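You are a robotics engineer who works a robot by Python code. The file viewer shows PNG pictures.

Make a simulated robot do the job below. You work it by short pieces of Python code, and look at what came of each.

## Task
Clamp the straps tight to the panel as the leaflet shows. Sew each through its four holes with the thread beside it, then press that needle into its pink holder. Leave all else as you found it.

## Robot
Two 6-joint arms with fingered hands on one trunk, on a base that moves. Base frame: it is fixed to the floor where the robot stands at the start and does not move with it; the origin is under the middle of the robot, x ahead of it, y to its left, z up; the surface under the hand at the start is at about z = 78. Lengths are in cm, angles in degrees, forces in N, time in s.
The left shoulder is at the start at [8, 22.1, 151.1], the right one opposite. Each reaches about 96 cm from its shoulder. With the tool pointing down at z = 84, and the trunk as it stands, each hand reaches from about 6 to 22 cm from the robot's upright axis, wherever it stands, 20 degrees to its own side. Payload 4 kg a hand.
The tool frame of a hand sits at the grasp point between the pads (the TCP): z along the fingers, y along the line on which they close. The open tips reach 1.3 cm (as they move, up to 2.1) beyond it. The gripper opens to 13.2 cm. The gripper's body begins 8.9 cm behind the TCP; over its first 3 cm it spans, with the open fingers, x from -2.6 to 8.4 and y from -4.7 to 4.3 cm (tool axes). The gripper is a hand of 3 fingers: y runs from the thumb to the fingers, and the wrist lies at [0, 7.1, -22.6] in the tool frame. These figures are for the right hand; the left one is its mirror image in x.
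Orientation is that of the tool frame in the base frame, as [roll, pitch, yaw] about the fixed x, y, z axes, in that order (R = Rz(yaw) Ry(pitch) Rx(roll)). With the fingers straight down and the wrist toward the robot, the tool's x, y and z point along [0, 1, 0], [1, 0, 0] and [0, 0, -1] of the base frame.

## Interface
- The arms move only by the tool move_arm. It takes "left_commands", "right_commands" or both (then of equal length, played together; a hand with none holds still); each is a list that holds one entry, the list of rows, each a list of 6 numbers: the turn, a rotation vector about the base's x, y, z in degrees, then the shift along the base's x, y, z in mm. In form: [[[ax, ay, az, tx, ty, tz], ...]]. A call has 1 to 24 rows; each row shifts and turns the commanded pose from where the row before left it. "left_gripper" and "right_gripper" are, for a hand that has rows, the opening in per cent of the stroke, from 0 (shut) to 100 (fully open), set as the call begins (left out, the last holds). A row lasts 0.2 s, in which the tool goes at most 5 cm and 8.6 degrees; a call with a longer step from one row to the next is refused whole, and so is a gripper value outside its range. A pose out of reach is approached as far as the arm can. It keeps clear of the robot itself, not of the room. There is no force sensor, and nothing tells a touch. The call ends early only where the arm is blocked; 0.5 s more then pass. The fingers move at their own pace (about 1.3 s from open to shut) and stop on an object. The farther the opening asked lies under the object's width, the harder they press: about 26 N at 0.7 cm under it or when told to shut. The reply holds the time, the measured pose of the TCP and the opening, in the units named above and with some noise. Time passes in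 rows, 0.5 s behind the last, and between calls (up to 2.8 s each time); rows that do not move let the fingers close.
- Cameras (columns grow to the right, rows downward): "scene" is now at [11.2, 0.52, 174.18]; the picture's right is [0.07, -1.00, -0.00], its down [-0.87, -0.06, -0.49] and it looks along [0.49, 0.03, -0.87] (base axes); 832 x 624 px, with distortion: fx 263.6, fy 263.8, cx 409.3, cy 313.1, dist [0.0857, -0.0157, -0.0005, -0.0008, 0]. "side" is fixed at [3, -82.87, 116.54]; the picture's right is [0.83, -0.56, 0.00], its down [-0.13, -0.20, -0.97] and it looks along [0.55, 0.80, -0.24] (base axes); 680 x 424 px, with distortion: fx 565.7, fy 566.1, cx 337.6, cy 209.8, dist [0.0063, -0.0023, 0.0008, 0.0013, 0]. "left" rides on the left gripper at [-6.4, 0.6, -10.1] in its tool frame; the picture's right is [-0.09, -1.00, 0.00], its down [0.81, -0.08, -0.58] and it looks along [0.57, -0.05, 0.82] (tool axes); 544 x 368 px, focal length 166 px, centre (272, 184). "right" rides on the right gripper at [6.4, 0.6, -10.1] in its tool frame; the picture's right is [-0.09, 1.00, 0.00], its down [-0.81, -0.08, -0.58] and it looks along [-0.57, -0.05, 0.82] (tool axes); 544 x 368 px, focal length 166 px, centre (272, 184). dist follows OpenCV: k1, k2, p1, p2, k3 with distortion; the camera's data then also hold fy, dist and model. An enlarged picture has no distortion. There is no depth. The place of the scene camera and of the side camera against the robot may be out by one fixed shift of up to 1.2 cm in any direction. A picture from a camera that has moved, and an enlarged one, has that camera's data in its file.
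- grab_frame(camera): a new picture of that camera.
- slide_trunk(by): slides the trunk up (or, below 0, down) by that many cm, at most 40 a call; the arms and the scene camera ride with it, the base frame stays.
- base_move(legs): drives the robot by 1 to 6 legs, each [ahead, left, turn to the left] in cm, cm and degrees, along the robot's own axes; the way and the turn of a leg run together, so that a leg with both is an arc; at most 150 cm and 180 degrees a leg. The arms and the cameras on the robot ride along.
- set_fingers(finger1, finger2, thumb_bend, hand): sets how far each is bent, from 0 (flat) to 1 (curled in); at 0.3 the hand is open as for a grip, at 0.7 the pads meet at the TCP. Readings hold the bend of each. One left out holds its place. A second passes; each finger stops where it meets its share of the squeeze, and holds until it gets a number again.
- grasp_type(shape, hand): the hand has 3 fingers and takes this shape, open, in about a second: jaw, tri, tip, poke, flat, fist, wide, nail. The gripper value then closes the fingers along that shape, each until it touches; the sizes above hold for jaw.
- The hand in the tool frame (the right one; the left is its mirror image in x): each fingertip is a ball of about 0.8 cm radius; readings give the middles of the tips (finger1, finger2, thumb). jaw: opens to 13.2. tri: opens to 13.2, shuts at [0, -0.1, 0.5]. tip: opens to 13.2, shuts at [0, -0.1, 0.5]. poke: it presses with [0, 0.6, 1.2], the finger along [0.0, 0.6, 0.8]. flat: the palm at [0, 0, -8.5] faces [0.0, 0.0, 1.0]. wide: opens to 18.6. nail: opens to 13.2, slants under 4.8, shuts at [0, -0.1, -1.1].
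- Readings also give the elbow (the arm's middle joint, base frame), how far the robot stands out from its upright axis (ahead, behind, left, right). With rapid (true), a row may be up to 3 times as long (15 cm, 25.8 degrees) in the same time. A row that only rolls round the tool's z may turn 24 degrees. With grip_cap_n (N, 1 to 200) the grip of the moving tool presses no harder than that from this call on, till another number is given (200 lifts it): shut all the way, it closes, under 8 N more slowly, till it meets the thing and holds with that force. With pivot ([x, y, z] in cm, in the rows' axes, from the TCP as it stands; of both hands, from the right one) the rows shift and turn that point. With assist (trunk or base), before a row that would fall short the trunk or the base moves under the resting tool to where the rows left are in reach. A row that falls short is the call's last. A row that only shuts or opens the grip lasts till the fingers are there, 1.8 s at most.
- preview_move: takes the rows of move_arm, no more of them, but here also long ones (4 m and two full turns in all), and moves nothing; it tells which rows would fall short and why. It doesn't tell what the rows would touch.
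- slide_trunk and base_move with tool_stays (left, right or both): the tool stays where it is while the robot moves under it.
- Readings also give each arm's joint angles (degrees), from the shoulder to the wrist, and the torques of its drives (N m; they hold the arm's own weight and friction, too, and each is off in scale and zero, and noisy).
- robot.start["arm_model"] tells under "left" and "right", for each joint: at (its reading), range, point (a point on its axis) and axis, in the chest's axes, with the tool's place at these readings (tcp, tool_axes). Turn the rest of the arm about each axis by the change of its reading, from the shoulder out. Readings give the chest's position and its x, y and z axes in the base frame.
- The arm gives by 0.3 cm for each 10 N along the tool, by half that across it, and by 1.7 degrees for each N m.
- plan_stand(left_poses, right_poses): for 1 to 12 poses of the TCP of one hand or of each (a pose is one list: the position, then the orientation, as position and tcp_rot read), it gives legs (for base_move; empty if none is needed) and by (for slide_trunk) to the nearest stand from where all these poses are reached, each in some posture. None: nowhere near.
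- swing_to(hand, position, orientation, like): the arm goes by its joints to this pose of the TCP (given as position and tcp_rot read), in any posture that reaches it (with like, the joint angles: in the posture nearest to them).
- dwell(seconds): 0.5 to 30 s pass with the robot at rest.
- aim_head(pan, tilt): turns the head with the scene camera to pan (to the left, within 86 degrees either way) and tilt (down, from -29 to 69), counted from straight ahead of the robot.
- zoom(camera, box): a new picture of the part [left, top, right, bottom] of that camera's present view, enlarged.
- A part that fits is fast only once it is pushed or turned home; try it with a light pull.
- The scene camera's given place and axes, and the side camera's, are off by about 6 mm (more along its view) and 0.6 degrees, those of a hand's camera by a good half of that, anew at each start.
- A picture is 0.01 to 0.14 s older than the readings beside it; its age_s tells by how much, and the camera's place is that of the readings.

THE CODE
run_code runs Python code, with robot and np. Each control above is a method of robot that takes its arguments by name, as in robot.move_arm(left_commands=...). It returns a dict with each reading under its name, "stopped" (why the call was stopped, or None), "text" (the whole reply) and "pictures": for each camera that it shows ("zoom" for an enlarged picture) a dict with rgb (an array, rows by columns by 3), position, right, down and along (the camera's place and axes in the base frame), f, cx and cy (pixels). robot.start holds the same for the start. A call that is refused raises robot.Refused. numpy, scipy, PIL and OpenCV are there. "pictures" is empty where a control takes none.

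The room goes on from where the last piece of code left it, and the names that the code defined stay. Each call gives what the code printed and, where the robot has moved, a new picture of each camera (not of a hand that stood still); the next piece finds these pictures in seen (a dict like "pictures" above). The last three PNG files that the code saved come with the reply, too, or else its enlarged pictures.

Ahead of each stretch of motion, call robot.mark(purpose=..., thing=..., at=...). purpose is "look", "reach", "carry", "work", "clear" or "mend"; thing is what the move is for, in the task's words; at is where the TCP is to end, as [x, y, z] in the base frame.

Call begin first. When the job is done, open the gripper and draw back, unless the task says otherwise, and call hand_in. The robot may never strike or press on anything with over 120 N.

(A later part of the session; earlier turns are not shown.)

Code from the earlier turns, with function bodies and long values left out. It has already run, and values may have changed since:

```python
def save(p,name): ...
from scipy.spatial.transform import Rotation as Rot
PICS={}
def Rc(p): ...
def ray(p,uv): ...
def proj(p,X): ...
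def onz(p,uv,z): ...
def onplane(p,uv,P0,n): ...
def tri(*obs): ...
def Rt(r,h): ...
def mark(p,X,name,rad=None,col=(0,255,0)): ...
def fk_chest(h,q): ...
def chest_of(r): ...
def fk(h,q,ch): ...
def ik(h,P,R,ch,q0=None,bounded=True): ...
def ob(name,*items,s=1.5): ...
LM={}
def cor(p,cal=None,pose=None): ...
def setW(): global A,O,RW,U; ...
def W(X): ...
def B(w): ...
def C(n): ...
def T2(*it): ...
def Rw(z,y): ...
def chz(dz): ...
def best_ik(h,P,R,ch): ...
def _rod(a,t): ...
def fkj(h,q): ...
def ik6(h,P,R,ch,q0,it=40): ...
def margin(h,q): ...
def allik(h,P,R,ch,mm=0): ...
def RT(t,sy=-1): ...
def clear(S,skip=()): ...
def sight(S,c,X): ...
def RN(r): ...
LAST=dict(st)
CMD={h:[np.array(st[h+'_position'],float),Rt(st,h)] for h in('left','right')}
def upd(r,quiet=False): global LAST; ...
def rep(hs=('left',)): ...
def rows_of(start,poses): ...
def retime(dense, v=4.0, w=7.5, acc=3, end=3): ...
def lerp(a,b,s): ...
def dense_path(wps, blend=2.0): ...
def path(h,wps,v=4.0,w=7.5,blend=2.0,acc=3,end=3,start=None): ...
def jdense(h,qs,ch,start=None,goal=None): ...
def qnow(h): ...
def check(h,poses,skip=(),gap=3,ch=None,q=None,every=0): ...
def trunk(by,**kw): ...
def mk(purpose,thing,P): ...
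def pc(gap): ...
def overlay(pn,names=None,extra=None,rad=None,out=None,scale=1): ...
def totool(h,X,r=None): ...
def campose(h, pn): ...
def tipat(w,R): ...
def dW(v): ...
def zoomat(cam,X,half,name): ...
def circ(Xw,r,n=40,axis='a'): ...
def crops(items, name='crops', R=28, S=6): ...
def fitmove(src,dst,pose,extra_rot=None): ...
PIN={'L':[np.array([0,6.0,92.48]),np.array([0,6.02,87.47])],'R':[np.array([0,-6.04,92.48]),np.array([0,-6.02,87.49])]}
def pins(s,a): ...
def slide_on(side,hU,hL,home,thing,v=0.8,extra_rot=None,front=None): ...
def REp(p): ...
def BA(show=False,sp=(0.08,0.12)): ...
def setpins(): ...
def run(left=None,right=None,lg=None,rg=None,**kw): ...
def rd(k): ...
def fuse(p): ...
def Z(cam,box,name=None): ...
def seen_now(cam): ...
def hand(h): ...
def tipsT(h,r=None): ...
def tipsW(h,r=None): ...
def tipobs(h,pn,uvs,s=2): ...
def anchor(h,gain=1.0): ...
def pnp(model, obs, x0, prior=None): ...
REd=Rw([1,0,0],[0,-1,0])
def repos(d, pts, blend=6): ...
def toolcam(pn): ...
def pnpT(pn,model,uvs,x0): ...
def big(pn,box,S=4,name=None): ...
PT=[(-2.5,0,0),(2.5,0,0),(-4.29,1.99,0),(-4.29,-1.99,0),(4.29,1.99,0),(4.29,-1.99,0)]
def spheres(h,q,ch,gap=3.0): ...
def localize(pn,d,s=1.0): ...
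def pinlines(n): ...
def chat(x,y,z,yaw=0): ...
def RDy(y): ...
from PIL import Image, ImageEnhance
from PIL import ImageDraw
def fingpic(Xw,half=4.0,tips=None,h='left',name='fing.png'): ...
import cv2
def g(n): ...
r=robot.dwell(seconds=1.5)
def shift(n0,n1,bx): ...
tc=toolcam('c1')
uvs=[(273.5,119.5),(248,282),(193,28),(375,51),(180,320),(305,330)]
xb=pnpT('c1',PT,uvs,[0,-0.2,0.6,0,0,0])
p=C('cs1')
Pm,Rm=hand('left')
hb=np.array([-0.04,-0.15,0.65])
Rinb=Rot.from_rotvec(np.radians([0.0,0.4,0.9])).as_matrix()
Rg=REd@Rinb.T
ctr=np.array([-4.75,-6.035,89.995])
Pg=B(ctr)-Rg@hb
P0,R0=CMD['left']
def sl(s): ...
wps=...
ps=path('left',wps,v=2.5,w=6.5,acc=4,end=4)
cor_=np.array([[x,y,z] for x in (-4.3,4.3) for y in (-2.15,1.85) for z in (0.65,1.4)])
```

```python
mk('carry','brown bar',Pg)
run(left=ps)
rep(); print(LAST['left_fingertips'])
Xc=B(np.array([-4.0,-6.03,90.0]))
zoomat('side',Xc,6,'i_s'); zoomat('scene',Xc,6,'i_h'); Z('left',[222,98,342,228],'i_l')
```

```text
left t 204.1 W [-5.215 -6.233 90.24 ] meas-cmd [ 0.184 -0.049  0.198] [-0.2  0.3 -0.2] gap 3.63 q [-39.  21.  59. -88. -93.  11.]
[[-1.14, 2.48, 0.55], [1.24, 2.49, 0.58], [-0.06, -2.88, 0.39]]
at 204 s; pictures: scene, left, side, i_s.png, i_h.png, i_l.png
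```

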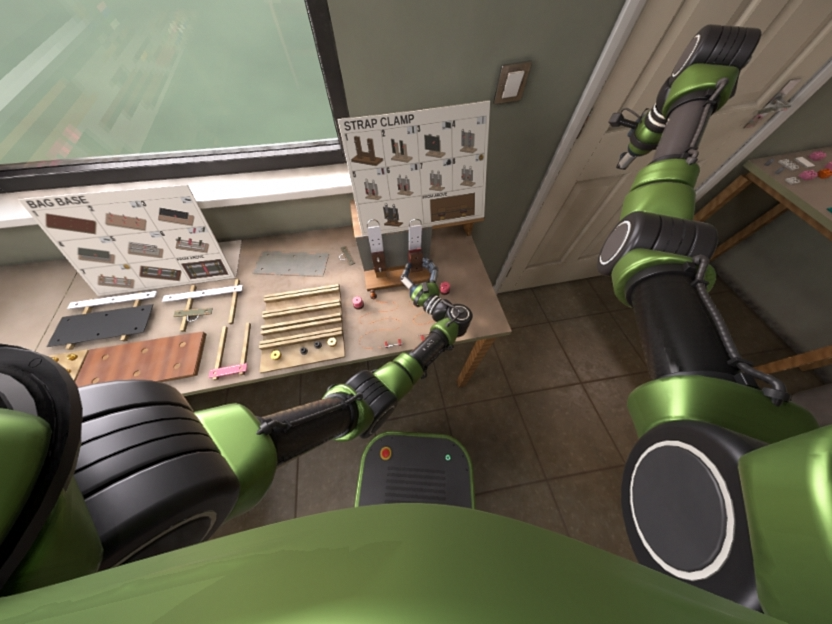

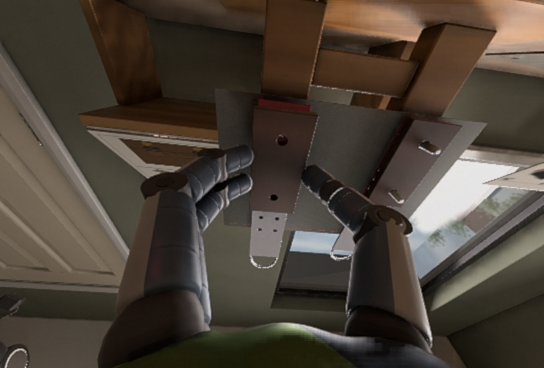

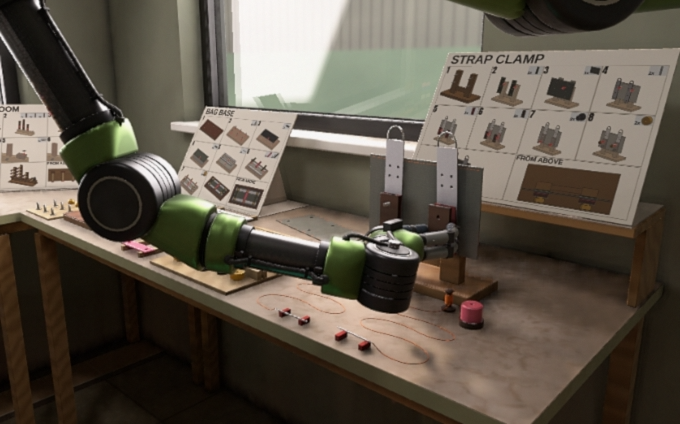

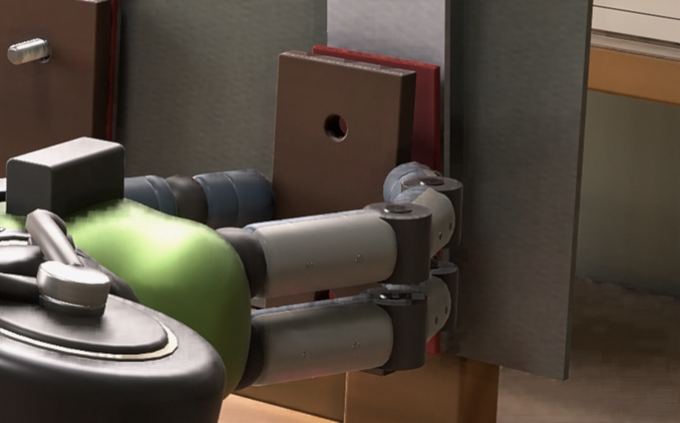

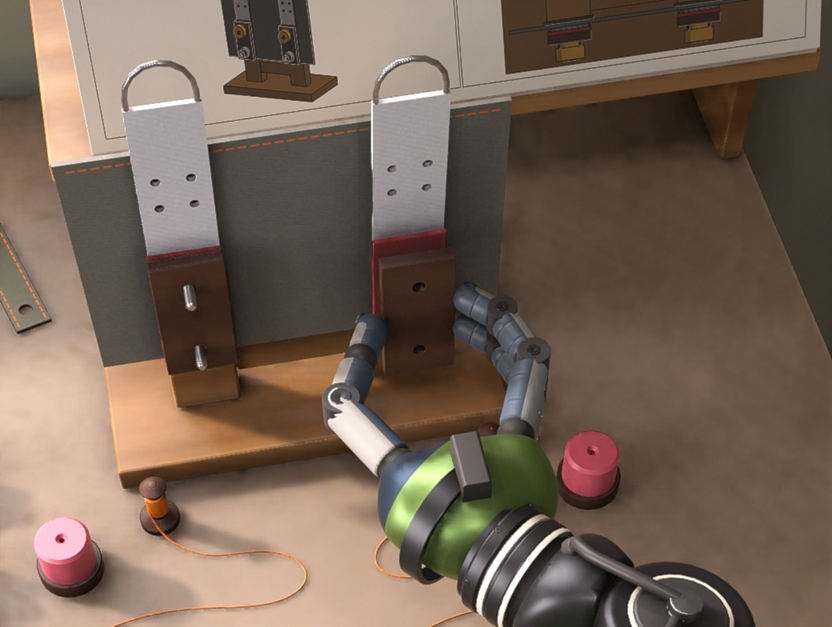

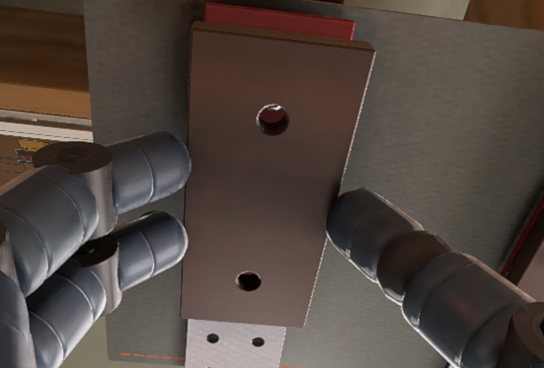

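```python
print({k:np.round(W(v),2).tolist() for k,v in LM.items()})
def enh(pn,box,S=4,g=0.6,name='enh.png',marks=None):
    p=C(pn); a=np.asarray(PICS[pn]['rgb']).astype(float)/255
    a=a[box[1]:box[3],box[0]:box[2]]; a=(a-a.min())/(np.percentile(a,99.5)-a.min()); a=(np.clip(a,0,1)**g*255).astype(np.uint8)
    im=Image.fromarray(a).resize(((box[2]-box[0])*S,(box[3]-box[1])*S),Image.BICUBIC); d=ImageDraw.Draw(im)
    for X in (marks or []):
        uv=(np.atleast_2d(proj(p,X))+0.5-np.array(box[:2]))*S
        for u,v in uv: d.ellipse([u-1,v-1,u+1,v+1],fill=(0,255,0))
    im.save(name); return im
def hole_c(a,u,z,r=0.37): return np.array([B([a,u+r*np.cos(t),z+r*np.sin(t)]) for t in np.linspace(0,2*np.pi,24,endpoint=False)])
mks=[hole_c(-4.6,*PIN['R'][0][-2:]),hole_c(-4.6,*PIN['R'][1][-2:]),hole_c(-3.52,*PIN['L'][0][-2:],r=0.2),hole_c(-3.52,*PIN['L'][1][-2:],r=0.2)]
enh('i_s',[0,0,460,330],3,name='e1.png',marks=mks)
enh('i_h',[140,230,480,400],4,name='e2.png',marks=mks)
print(PIN)
```

```text
{'LLt': [-3.54, 5.99, 87.45], 'LUt': [-3.54, 5.98, 92.48], 'Lfl': [-0.14, 7.91, 94.42], 'Lfr': [0.04, 4.07, 94.43], 'RLt': [-3.47, -6.03, 87.49], 'RUt': [-3.51, -6.04, 92.5], 'Rbl': [2.01, -4.09, 94.42], 'Rfl': [-0.03, -4.1, 94.43], 'Rfr': [0.04, -7.92, 94.42], 'bL_pin': [-14.59, 30.84, 85.58], 'bR_pin': [-14.57, 24.54, 85.61], 'capL': [-23.71, 33.63, 80.37], 'capR': [-22.49, 29.33, 80.39], 'gL_LL': [-8.37, 44.39, 90.32], 'gL_LR': [-8.37, 42.6, 90.31], 'gL_UL': [-8.33, 44.37, 92.12], 'gL_UR': [-8.33, 42.58, 92.11], 'gL_pin': [-8.49, 43.52, 85.26], 'gR_LL': [-8.92, 38.08, 90.29], 'gR_LR': [-8.94, 36.28, 90.34], 'gR_UL': [-8.99, 38.06, 92.16], 'gR_UR': [-8.99, 36.25, 92.19], 'gp1': [15.23, 28.14, 78.23], 'gp2': [8.31, 29.78, 78.26], 'holdL': [-9.25, 15.48, 81.4], 'holdR': [-9.06, -15.57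, 81.37], 'nL_eye': [-27.11, 9.43, 79.01], 'nL_tip': [-27.01, 2.28, 79.0], 'nR_eye': [-25.69, -9.48, 78.98], 'nR_tip': [-25.21, -2.29, 78.99], 'nutL': [-23.73, 41.59, 80.3], 'nutR': [-22.62, 24.78, 80.29], 'pan_LR': [-1.76, 27.09, 90.77], 'pan_UR': [-1.71, 27.09, 92.57], 'pan_pinL': [-2.09, 27.97, 80.8], 'pan_pinU': [-1.92, 27.97, 85.79], 'rL_pin': [-19.69, 43.44, 85.61], 'rR_pin': [-19.63, 37.14, 85.6], 'sL_LL': [-8.33, 31.78, 90.33], 'sL_LR': [-8.33, 29.97, 90.34], 'sL_UL': [-8.29, 31.76, 92.13], 'sL_UR': [-8.28, 29.97, 92.16], 'sL_pin': [-8.48, 30.88, 85.38], 'sR_LL': [-8.29, 25.47, 90.32], 'sR_LR': [-8.3, 23.64, 90.35], 'sR_UL': [-8.25, 25.46, 92.15], 'sR_UR': [-8.26, 23.63, 92.16], 'sR_pin': [-8.43, 24.55, 85.34], 'spoolL': [-6.67, 10.0, 81.67], 'spoolR': [-6.61, -10.1, 81.68], 't0_Lf1': [15.99, 27.65, 101.21], 't0_Lf2': [16.57, 29.94, 101.19], 't0_Lth': [3.37, 31.94, 94.14], 't0_Rf1': [1.57, -6.02, 97.31], 't0_Rf2': [1.04, -8.31, 97.36], 't0_Rth': [-13.12, -3.63, 97.42], 'tab1': [17.47, 18.69, 78.37], 'tab2': [10.78, 16.62, 78.31], 'pan2_LL': [-1.88, 40.91, 90.84], 'pan2_UL': [-1.84, 40.91, 92.59], 'tt_left_206_0': [-22.99, 40.23, 86.46], 'tt_left_207_1': [-23.19, 40.25, 84.08], 'tt_left_208_2': [-23.17, 34.12, 85.26], 'tt_left_209_0': [-22.75, 47.63, 87.53], 'tt_left_210_1': [-22.89, 47.64, 85.14], 'tt_left_211_2': [-22.89, 41.01, 86.33]}
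{'L': [array([ 0.   ,  5.984, 92.48 ]), array([ 0.   ,  5.99 , 87.449])], 'R': [array([ 0.   , -6.04 , 92.496]), array([ 0.   , -6.03 , 87.494])]}
at 204 s; pictures: e1.png, e2.png
```

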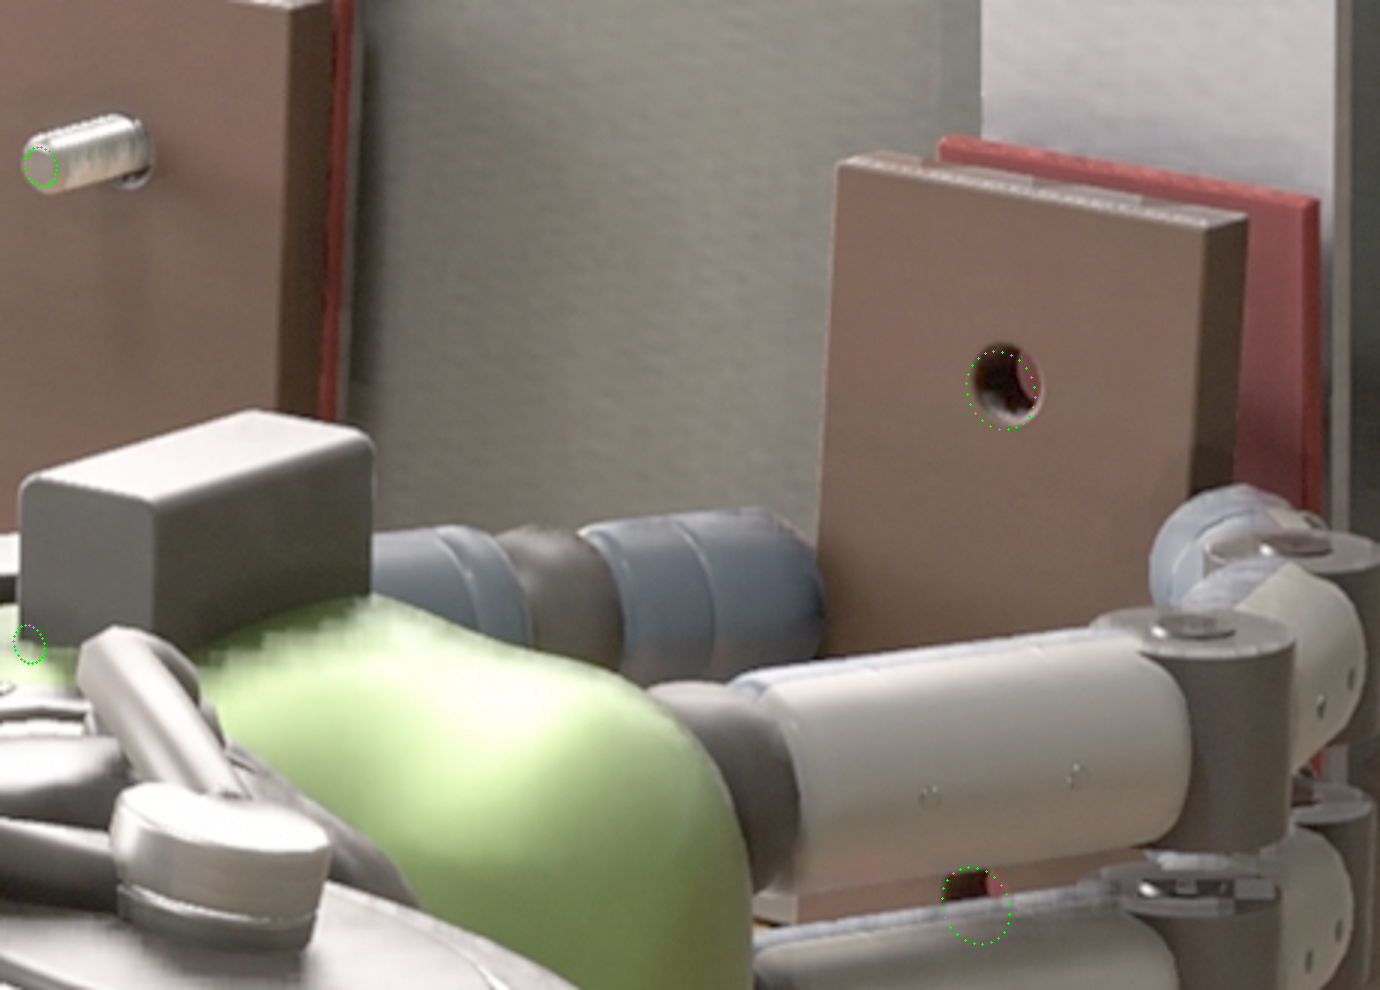

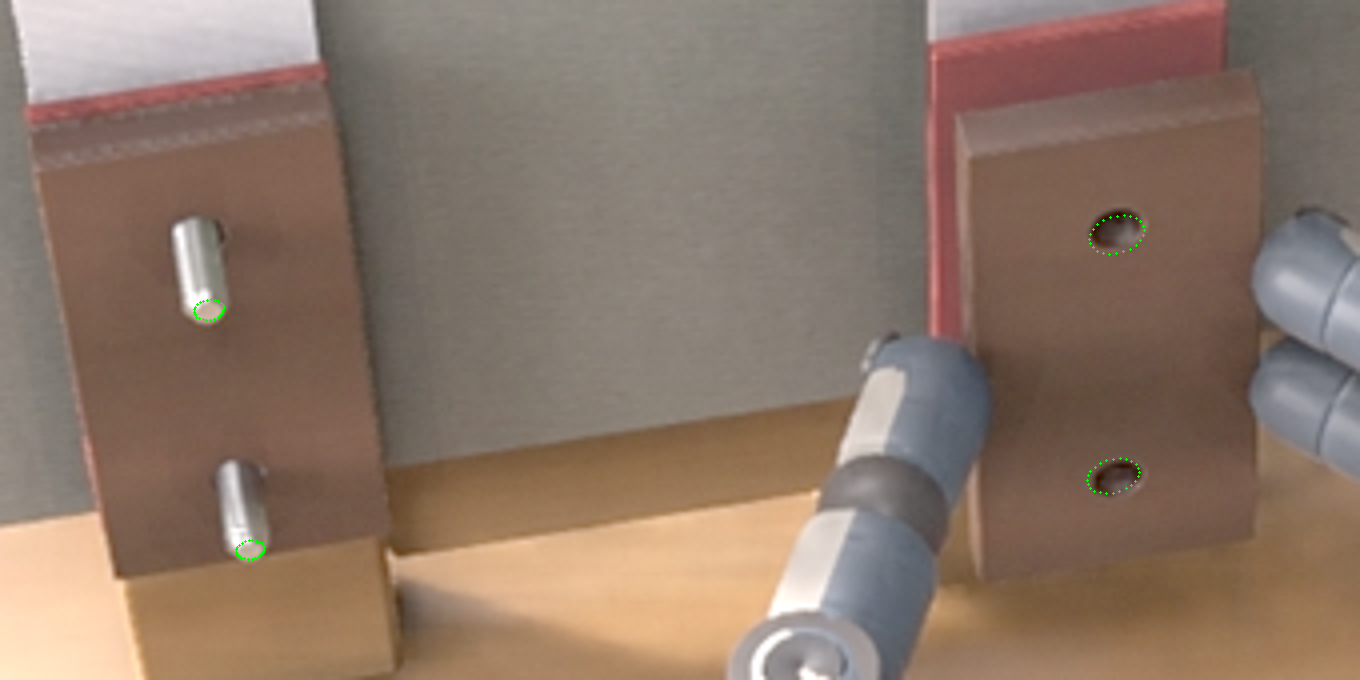

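```python
def e2uv(x,y,box,S): return (x/S+box[0]-0.5,y/S+box[1]-0.5)
bs=[0,0]; bh=[140,230]
hU=T2(('i_s',e2uv(1006+1,385-1,bs,3)),('i_h',e2uv(1117+1,230-2,bh,4)))
print(hU)
cL=T2(('i_s',e2uv(839+1,166-1,bs,3)),('i_h',e2uv(968+1,156-2,bh,4)))
cR=T2(('i_s',e2uv(1203+1,234-1,bs,3)),('i_h',e2uv(1262+1,111-2,bh,4)))
print(cL,cR)
hL=T2(('i_s',e2uv(976+1,906-1,bs,3)),('i_h',e2uv(1115+1,477-2,bh,4)))
print(hL)
for a in (-4.65,-4.6,-4.55): print(a,W(onplane(C('i_h'),e2uv(1115+1,477-2,bh,4),B([a,0,0]),A)))
Pm,Rm=hand('left'); print([W(Pm+Rm@(hb+Rinb@np.array([s*2.5,0,0]))) for s in (1,-1)])
```

```text
(array([-4.539, -6.065, 92.556]), array([0.002, 0.002]))
(array([-4.44 , -4.09 , 94.306]), array([0.007, 0.007])) (array([-4.43 , -8.002, 94.305]), array([0.008, 0.008]))
(array([-4.615, -6.059, 87.521]), array([0.009, 0.009]))
-4.65 [-4.65  -6.056 87.576]
-4.6 [-4.6   -6.067 87.514]
-4.55 [-4.55  -6.077 87.451]
[array([-4.677, -6.118, 92.591]), array([-4.697, -6.137, 87.591])]
at 204 s; pictures: none, as the robot has not moved
```

```python
P0,R0=CMD['left']; P0=P0.copy(); R0=R0.copy()
R1=Rot.from_rotvec(np.radians(-0.7)*U).as_matrix()@R0
cB=P0+R0@hb
P1=cB-R1@hb+dW(np.array([0,0.03,-0.05]))
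mk('carry','brown bar',P1+A*0.85)
run(left=[(P1+A*d,R1) for d in (0.05,0.2,0.4,0.62,0.85)])
rep(); print(LAST['left_fingertips'])
zoomat('side',Xc,6,'i_s'); zoomat('scene',Xc,6,'i_h'); Z('left',[222,98,342,228],'i_l')
mks=[hole_c(-3.72,*PIN['R'][0][-2:]),hole_c(-3.72,*PIN['R'][1][-2:]),hole_c(-3.52,*PIN['L'][0][-2:],r=0.2),hole_c(-3.52,*PIN['L'][1][-2:],r=0.2)]
enh('i_s',[0,0,460,330],3,name='e1.png',marks=mks)
enh('i_h',[140,230,480,400],4,name='e2.png',marks=mks);
```

```text
left t 206.4 W [-4.374 -6.244 90.04 ] meas-cmd [ 0.176 -0.09   0.056] [-0.4  0.   0.5] gap 3.6 q [-38.  22.  56. -89. -92.  13.]
[[-1.14, 2.48, 0.55], [1.24, 2.49, 0.58], [-0.06, -2.88, 0.39]]
at 206 s; pictures: scene, left, side, i_l.png, e1.png, e2.png
```

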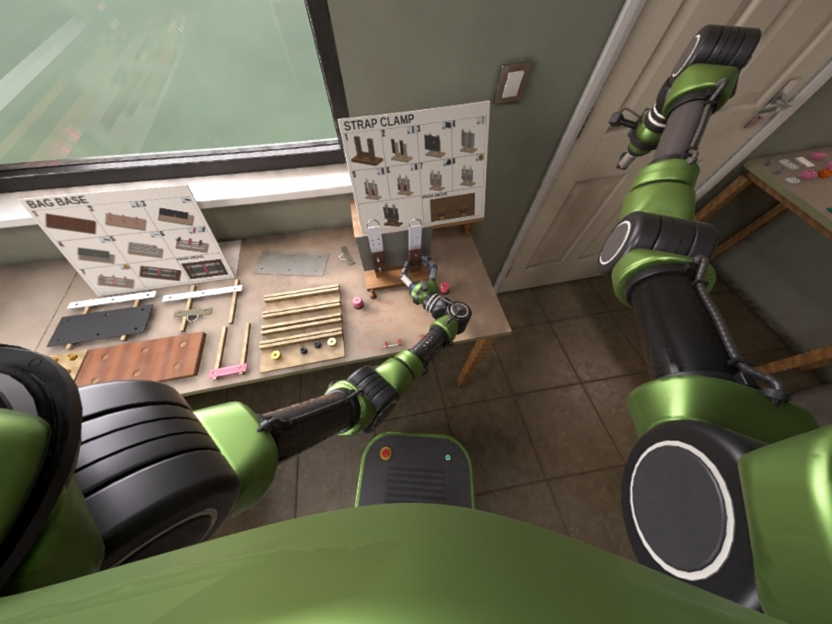

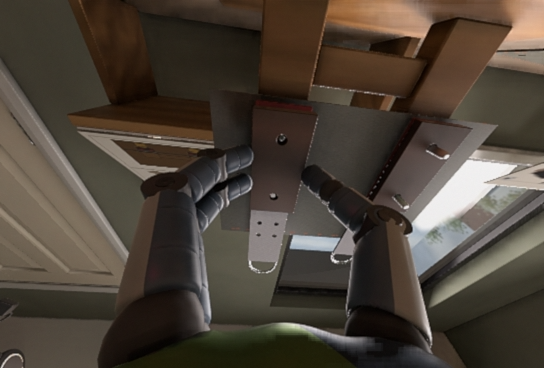

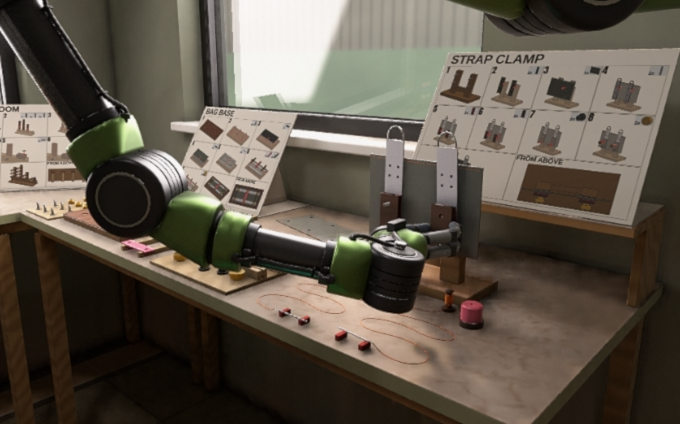

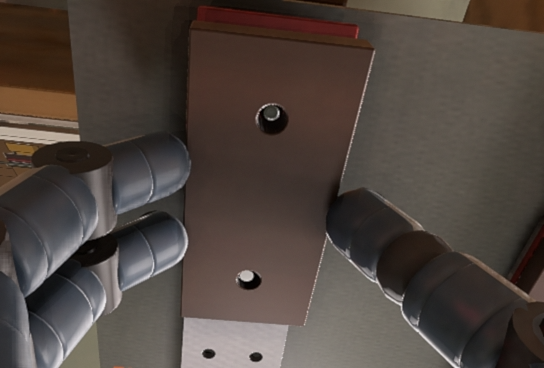

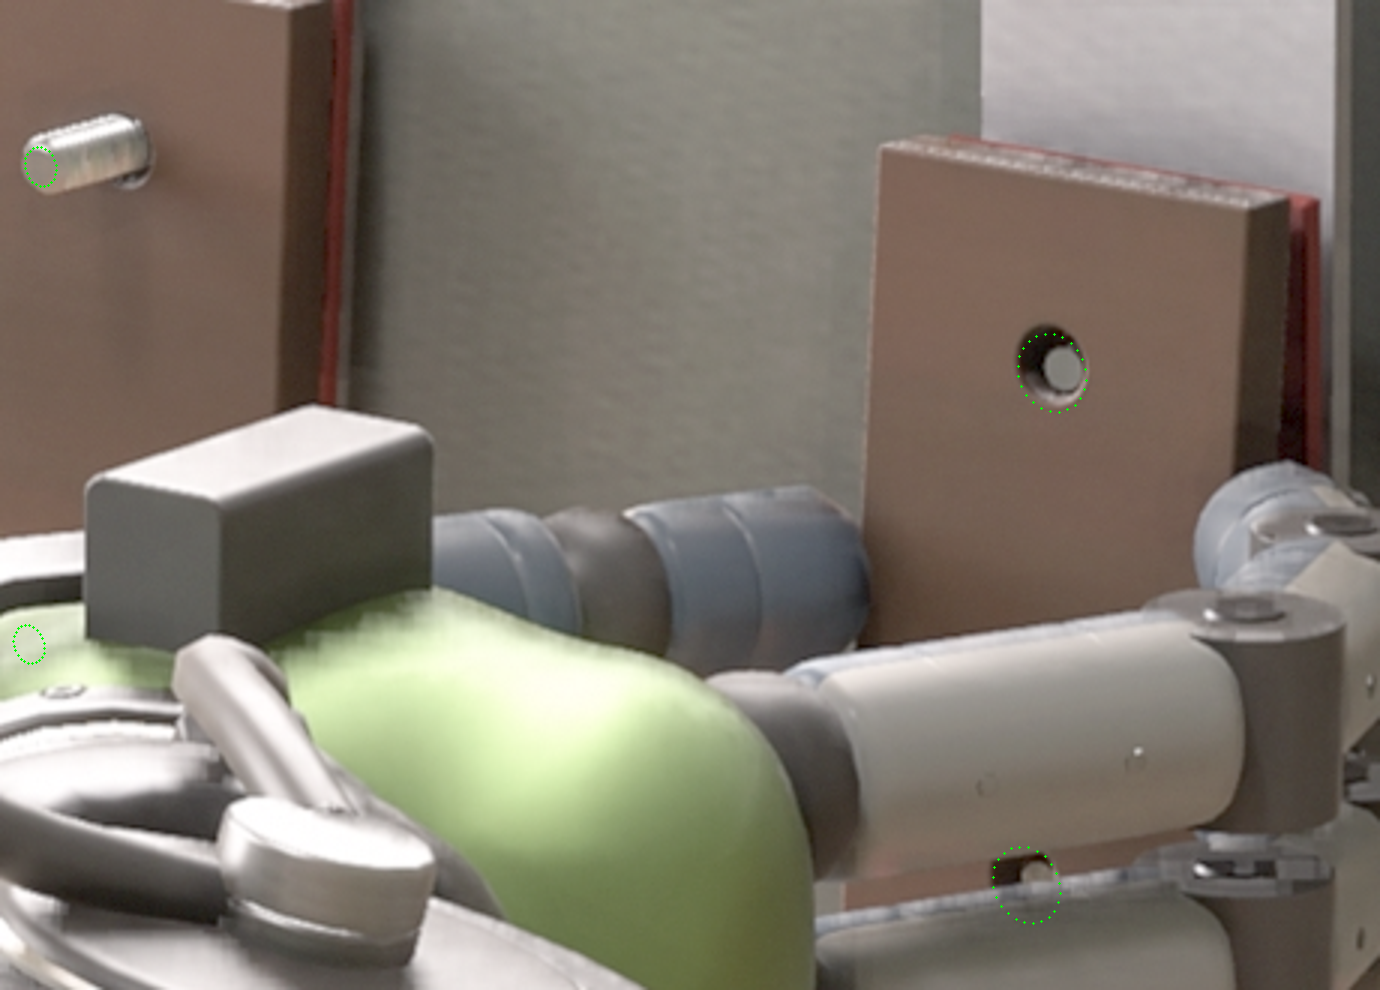

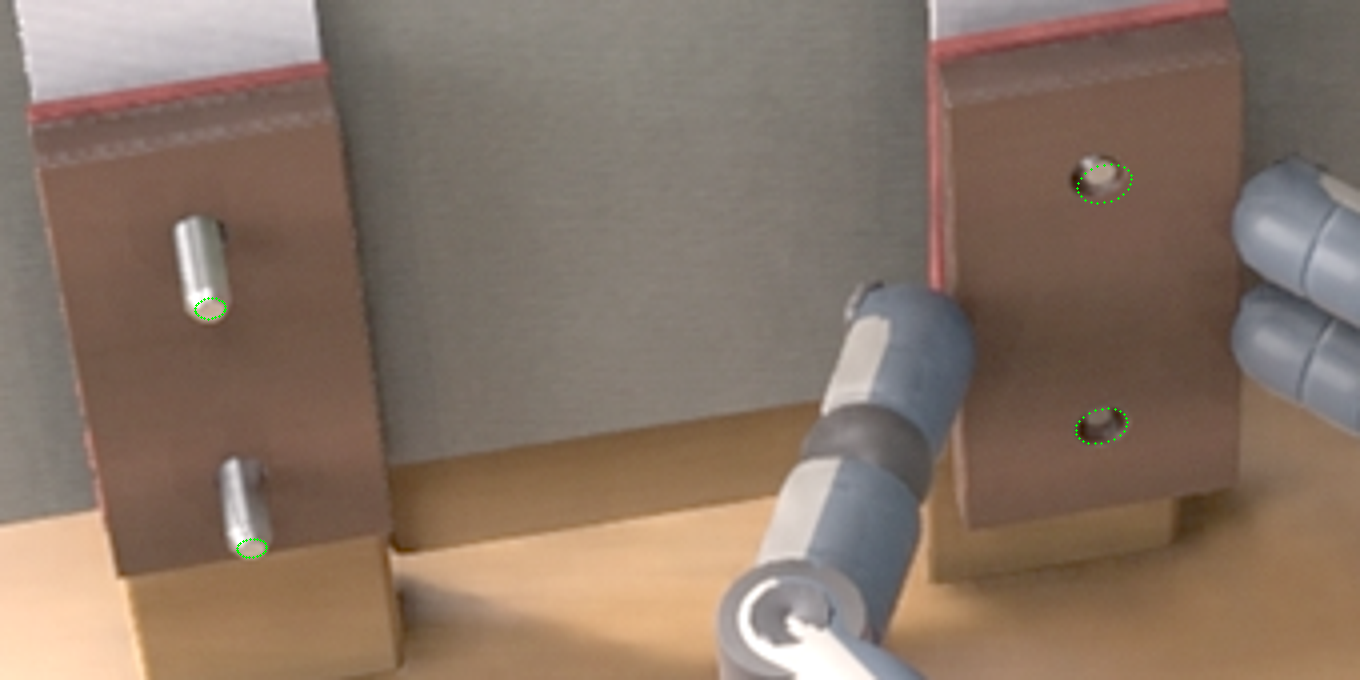

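```python
P0,R0=CMD['left']; P0=P0.copy(); R0=R0.copy()
P1=P0+dW(np.array([0,-0.01,-0.04]))
mk('carry','brown bar',P1+A*1.75)
run(left=[(P1+A*d,R0) for d in (0.2,0.5,0.8,1.1,1.35,1.55,1.7,1.75)])
rep(); print(LAST['left_fingertips'])
zoomat('side',B([-2,0,94]),12,'i_s'); zoomat('scene',Xc,6,'i_h'); Z('left',[222,98,342,228],'i_l')
```

```text
left t 208.2 W [-3.84  -6.334 90.13 ] meas-cmd [-1.04  -0.169  0.186] [-0.  -0.1  0.5] gap 3.22 q [-38.  24.  53. -89. -92.  14.]
[[-1.2, 2.47, 0.52], [1.16, 2.39, 0.57], [0.06, -2.2, 0.25]]
at 208 s; pictures: scene, left, side, i_s.png, i_h.png, i_l.png
```

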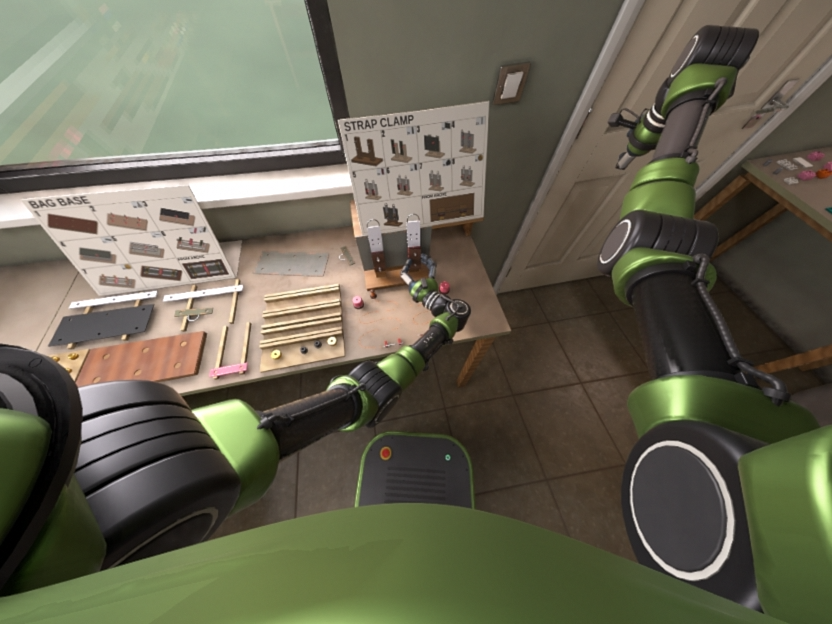

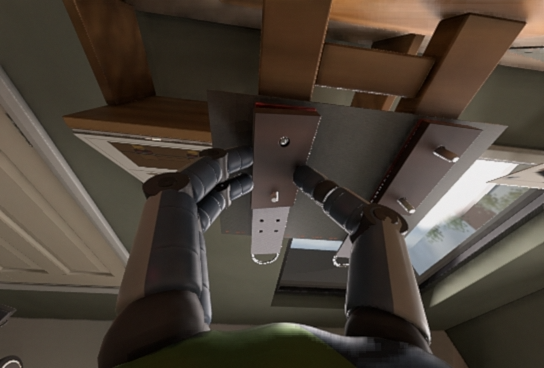

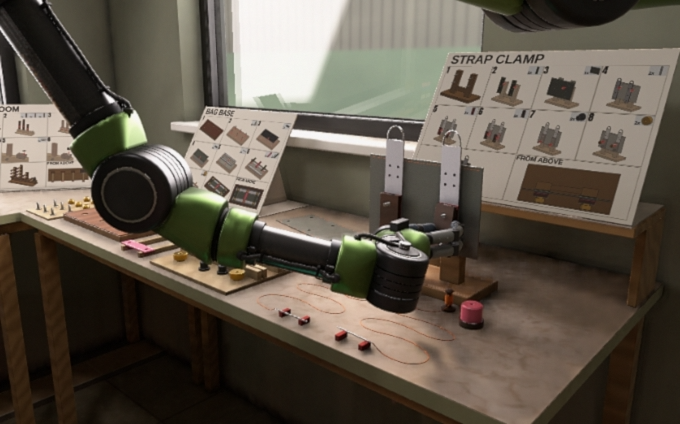

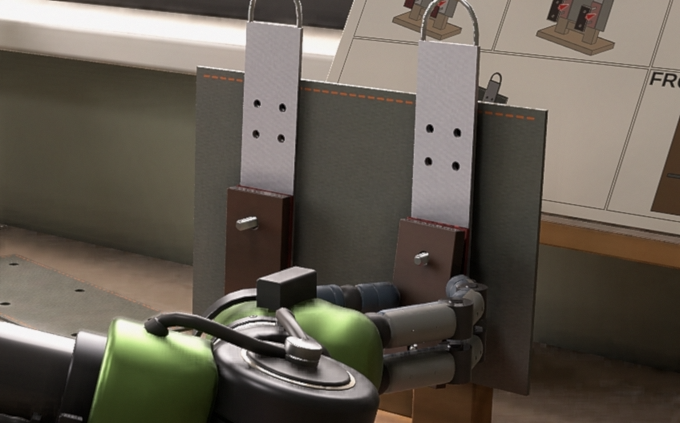

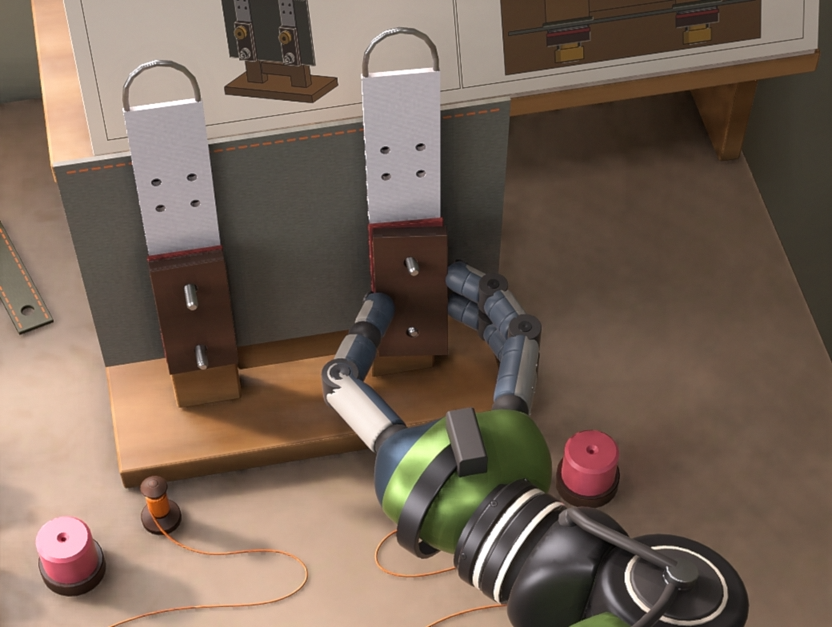

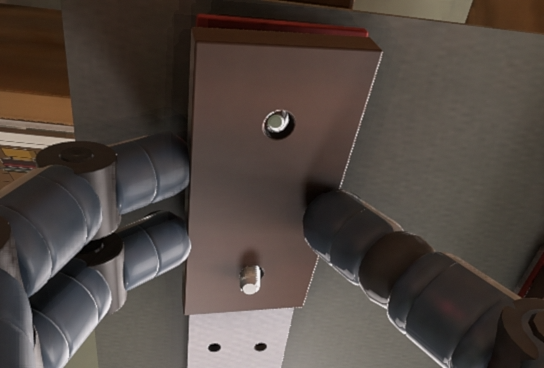

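```python
print(LAST['left_joint torques'])
zoomat('side',B([-2,-6,90]),5.5,'j_s'); Z('left',[240,85,330,145],'j_l'); 
c=proj(cor(seen['scene']) if False else C('i_h'),Xc)
enh('j_s',[230,0,600,424],2,name='e1.png',g=0.55)
enh('i_h',[340,200,480,400],5,name='e2.png',g=0.55)
enh('j_l',[0,0,544,368],2,name='e3.png',g=0.55);
```

```text
[12.91, 19.22, 0.53, 8.09, -0.84, 1.46, -0.16]
at 208 s; pictures: e1.png, e2.png, e3.png
```

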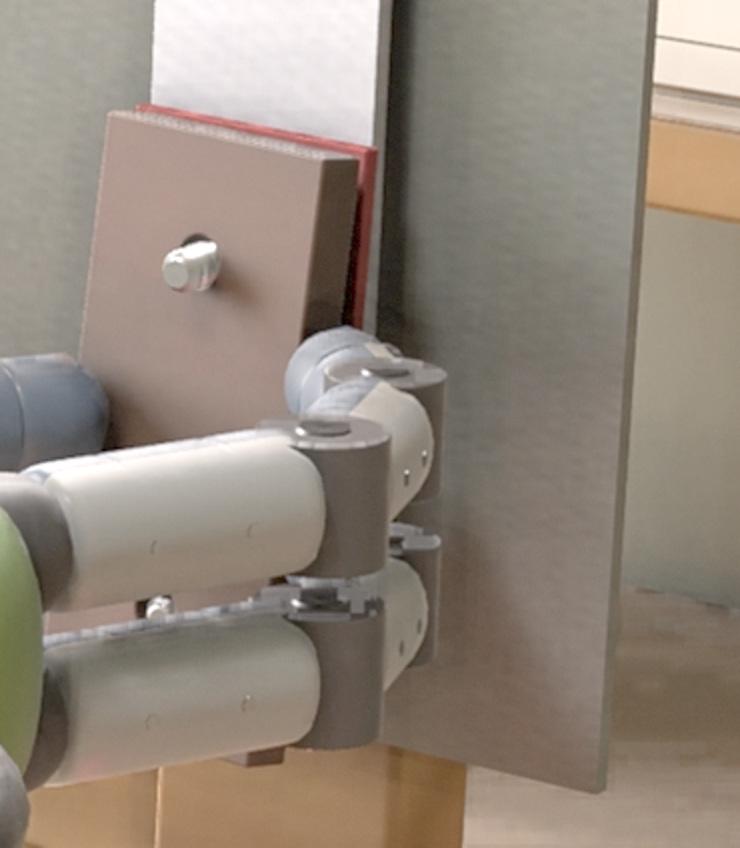

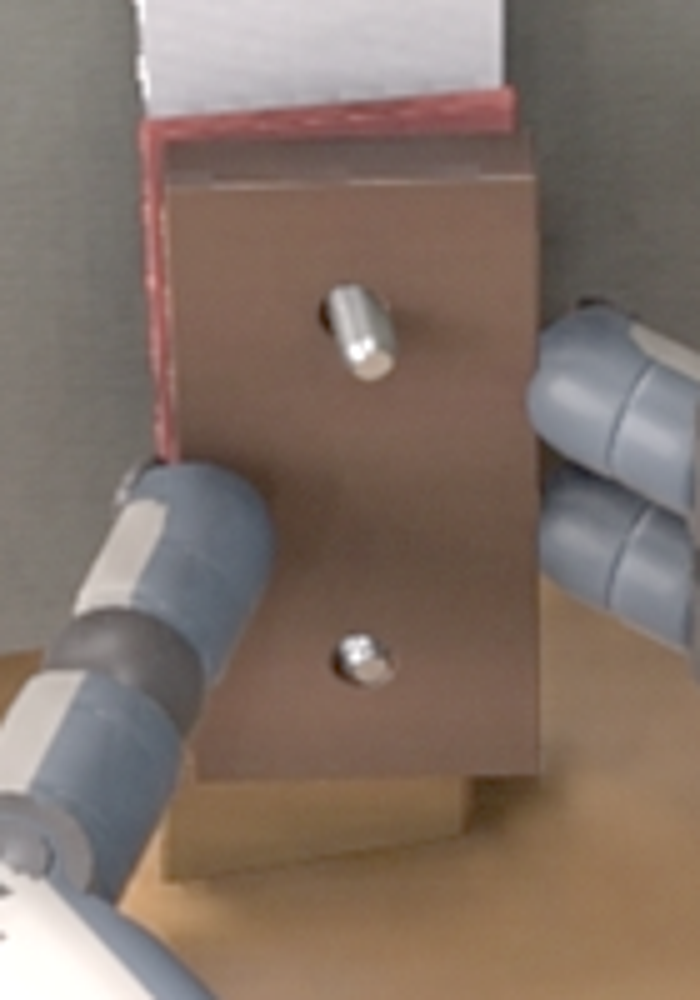

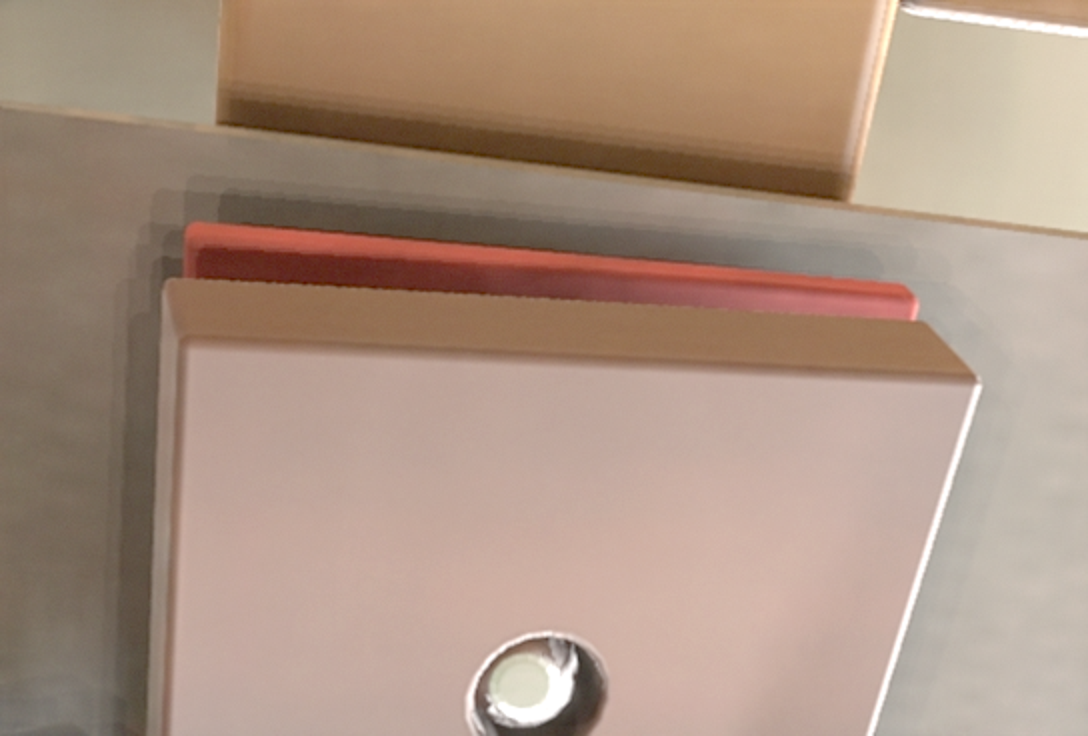

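```python
P0,R0=CMD['left']; P0=P0.copy(); R0=R0.copy()
R1=REd@Rot.from_euler('x',-6.5,degrees=True).as_matrix()
P1=B([-6.2,-6.05,89.95])-R1@np.array([0,0,0])+dW(np.array([0,0.2,0]))
mk('mend','brown bar',P1)
run(left=[(P0-A*d,R0) for d in (0.3,0.6,0.85)])
ps=[(P0-A*d,R0) for d in (1.05,1.25,1.5)]+[lerp((P0-A*1.5,R0),(P1,R1),s) for s in (0.25,0.55,0.85,1)]
run(left=ps,lg=pc(5.2),grip_cap_n=10)
rep(); print(LAST['left_fingertips'],LAST['left_joint torques'])
zoomat('side',B([-2,-6,90]),5.5,'j_s'); zoomat('scene',Xc,6,'i_h'); Z('left',[200,90,360,240],'j_l')
```

```text
left t 211.0 W [-6.168 -5.793 90.04 ] meas-cmd [0.032 0.057 0.09 ] [-0.2  0.1  0.2] gap 5.15 q [-39.  15.  67. -90. -86.   8.]
[[-1.18, 3.37, 0.48], [1.25, 3.38, 0.55], [0.03, -3.46, 0.44]] [4.96, 12.28, 0.87, 8.66, -1.28, -0.09, 0.04]
at 211 s; pictures: scene, left, side, j_s.png, i_h.png, j_l.png
```

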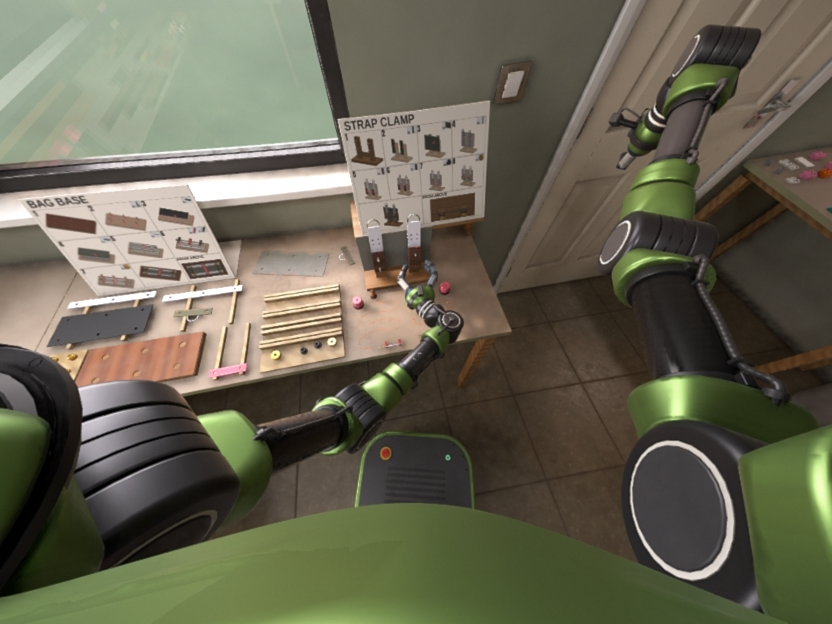

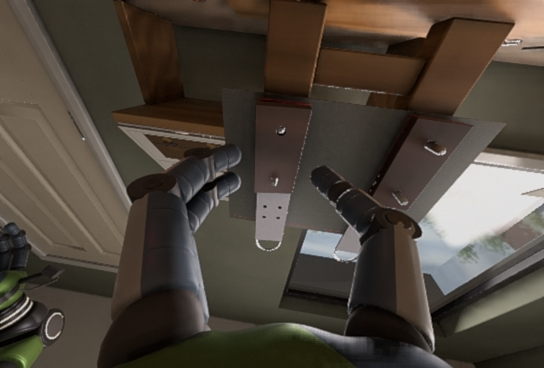

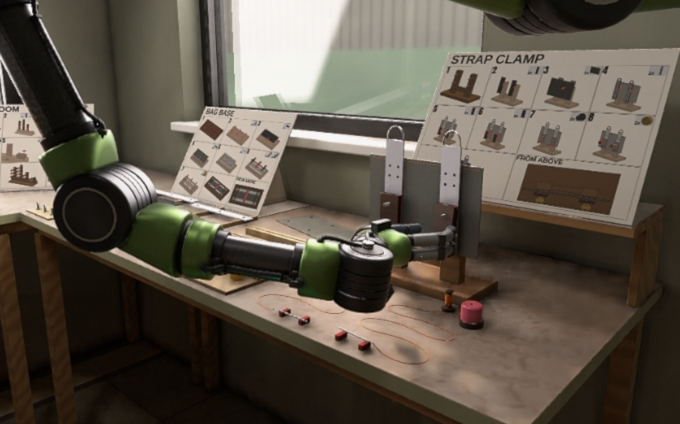

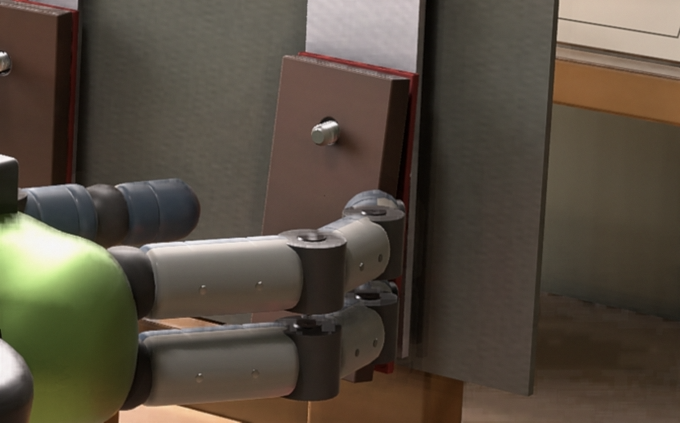

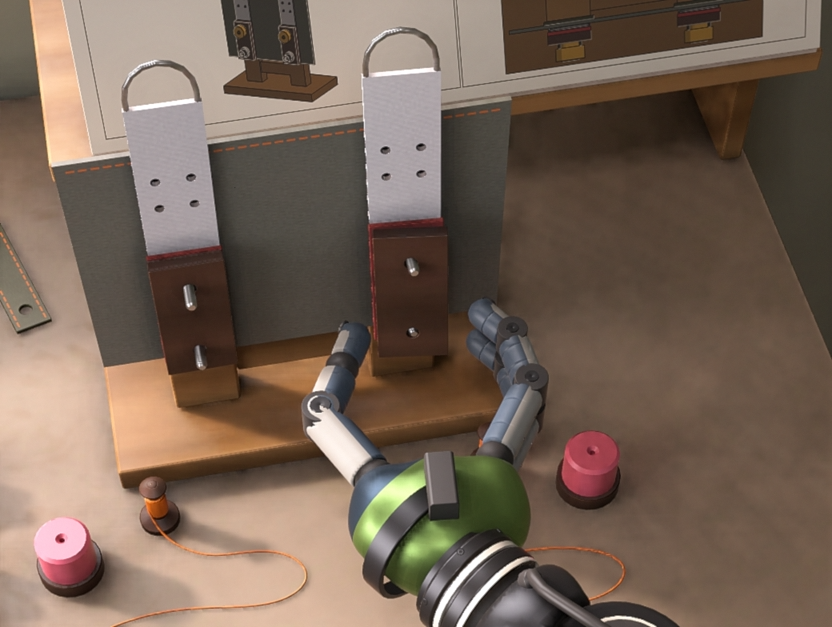

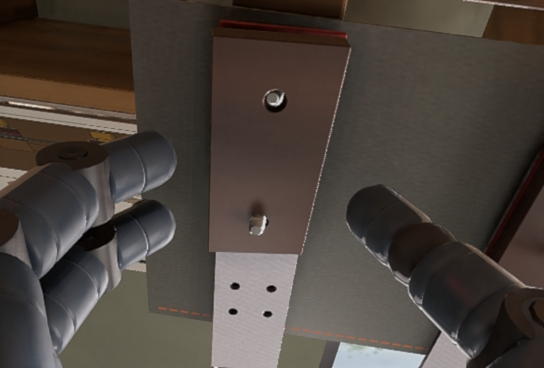

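```python
P0,R0=CMD['left']; P0=P0.copy(); R0=R0.copy()
ds=(0,0,0,0.2,0.7,1.1,1.4,1.65,1.9,2.1,2.3)
mk('mend','brown bar',P0+A*2.3)
run(left=[(P0+A*d,R0) for d in ds],lg=pc(0.3))
rep(); print(LAST['left_fingertips'],LAST['left_joint torques'])
zoomat('side',B([-2,-6,90]),5.5,'j_s'); zoomat('scene',Xc,6,'i_h'); Z('left',[200,90,360,240],'j_l')
```

```text
left t 215.2 W [-3.716 -5.829 89.96 ] meas-cmd [0.184 0.021 0.01 ] [-0.3  0.1  0.2] gap 0.23 q [-36.  18.  63. -91. -84.  10.]
[[-1.17, 0.96, 0.46], [1.16, 0.87, 0.49], [-0.02, -1.09, 0.33]] [5.53, 13.91, 0.76, 8.07, -1.21, -0.01, 0.06]
at 215 s; pictures: scene, left, side, j_s.png, i_h.png, j_l.png
```

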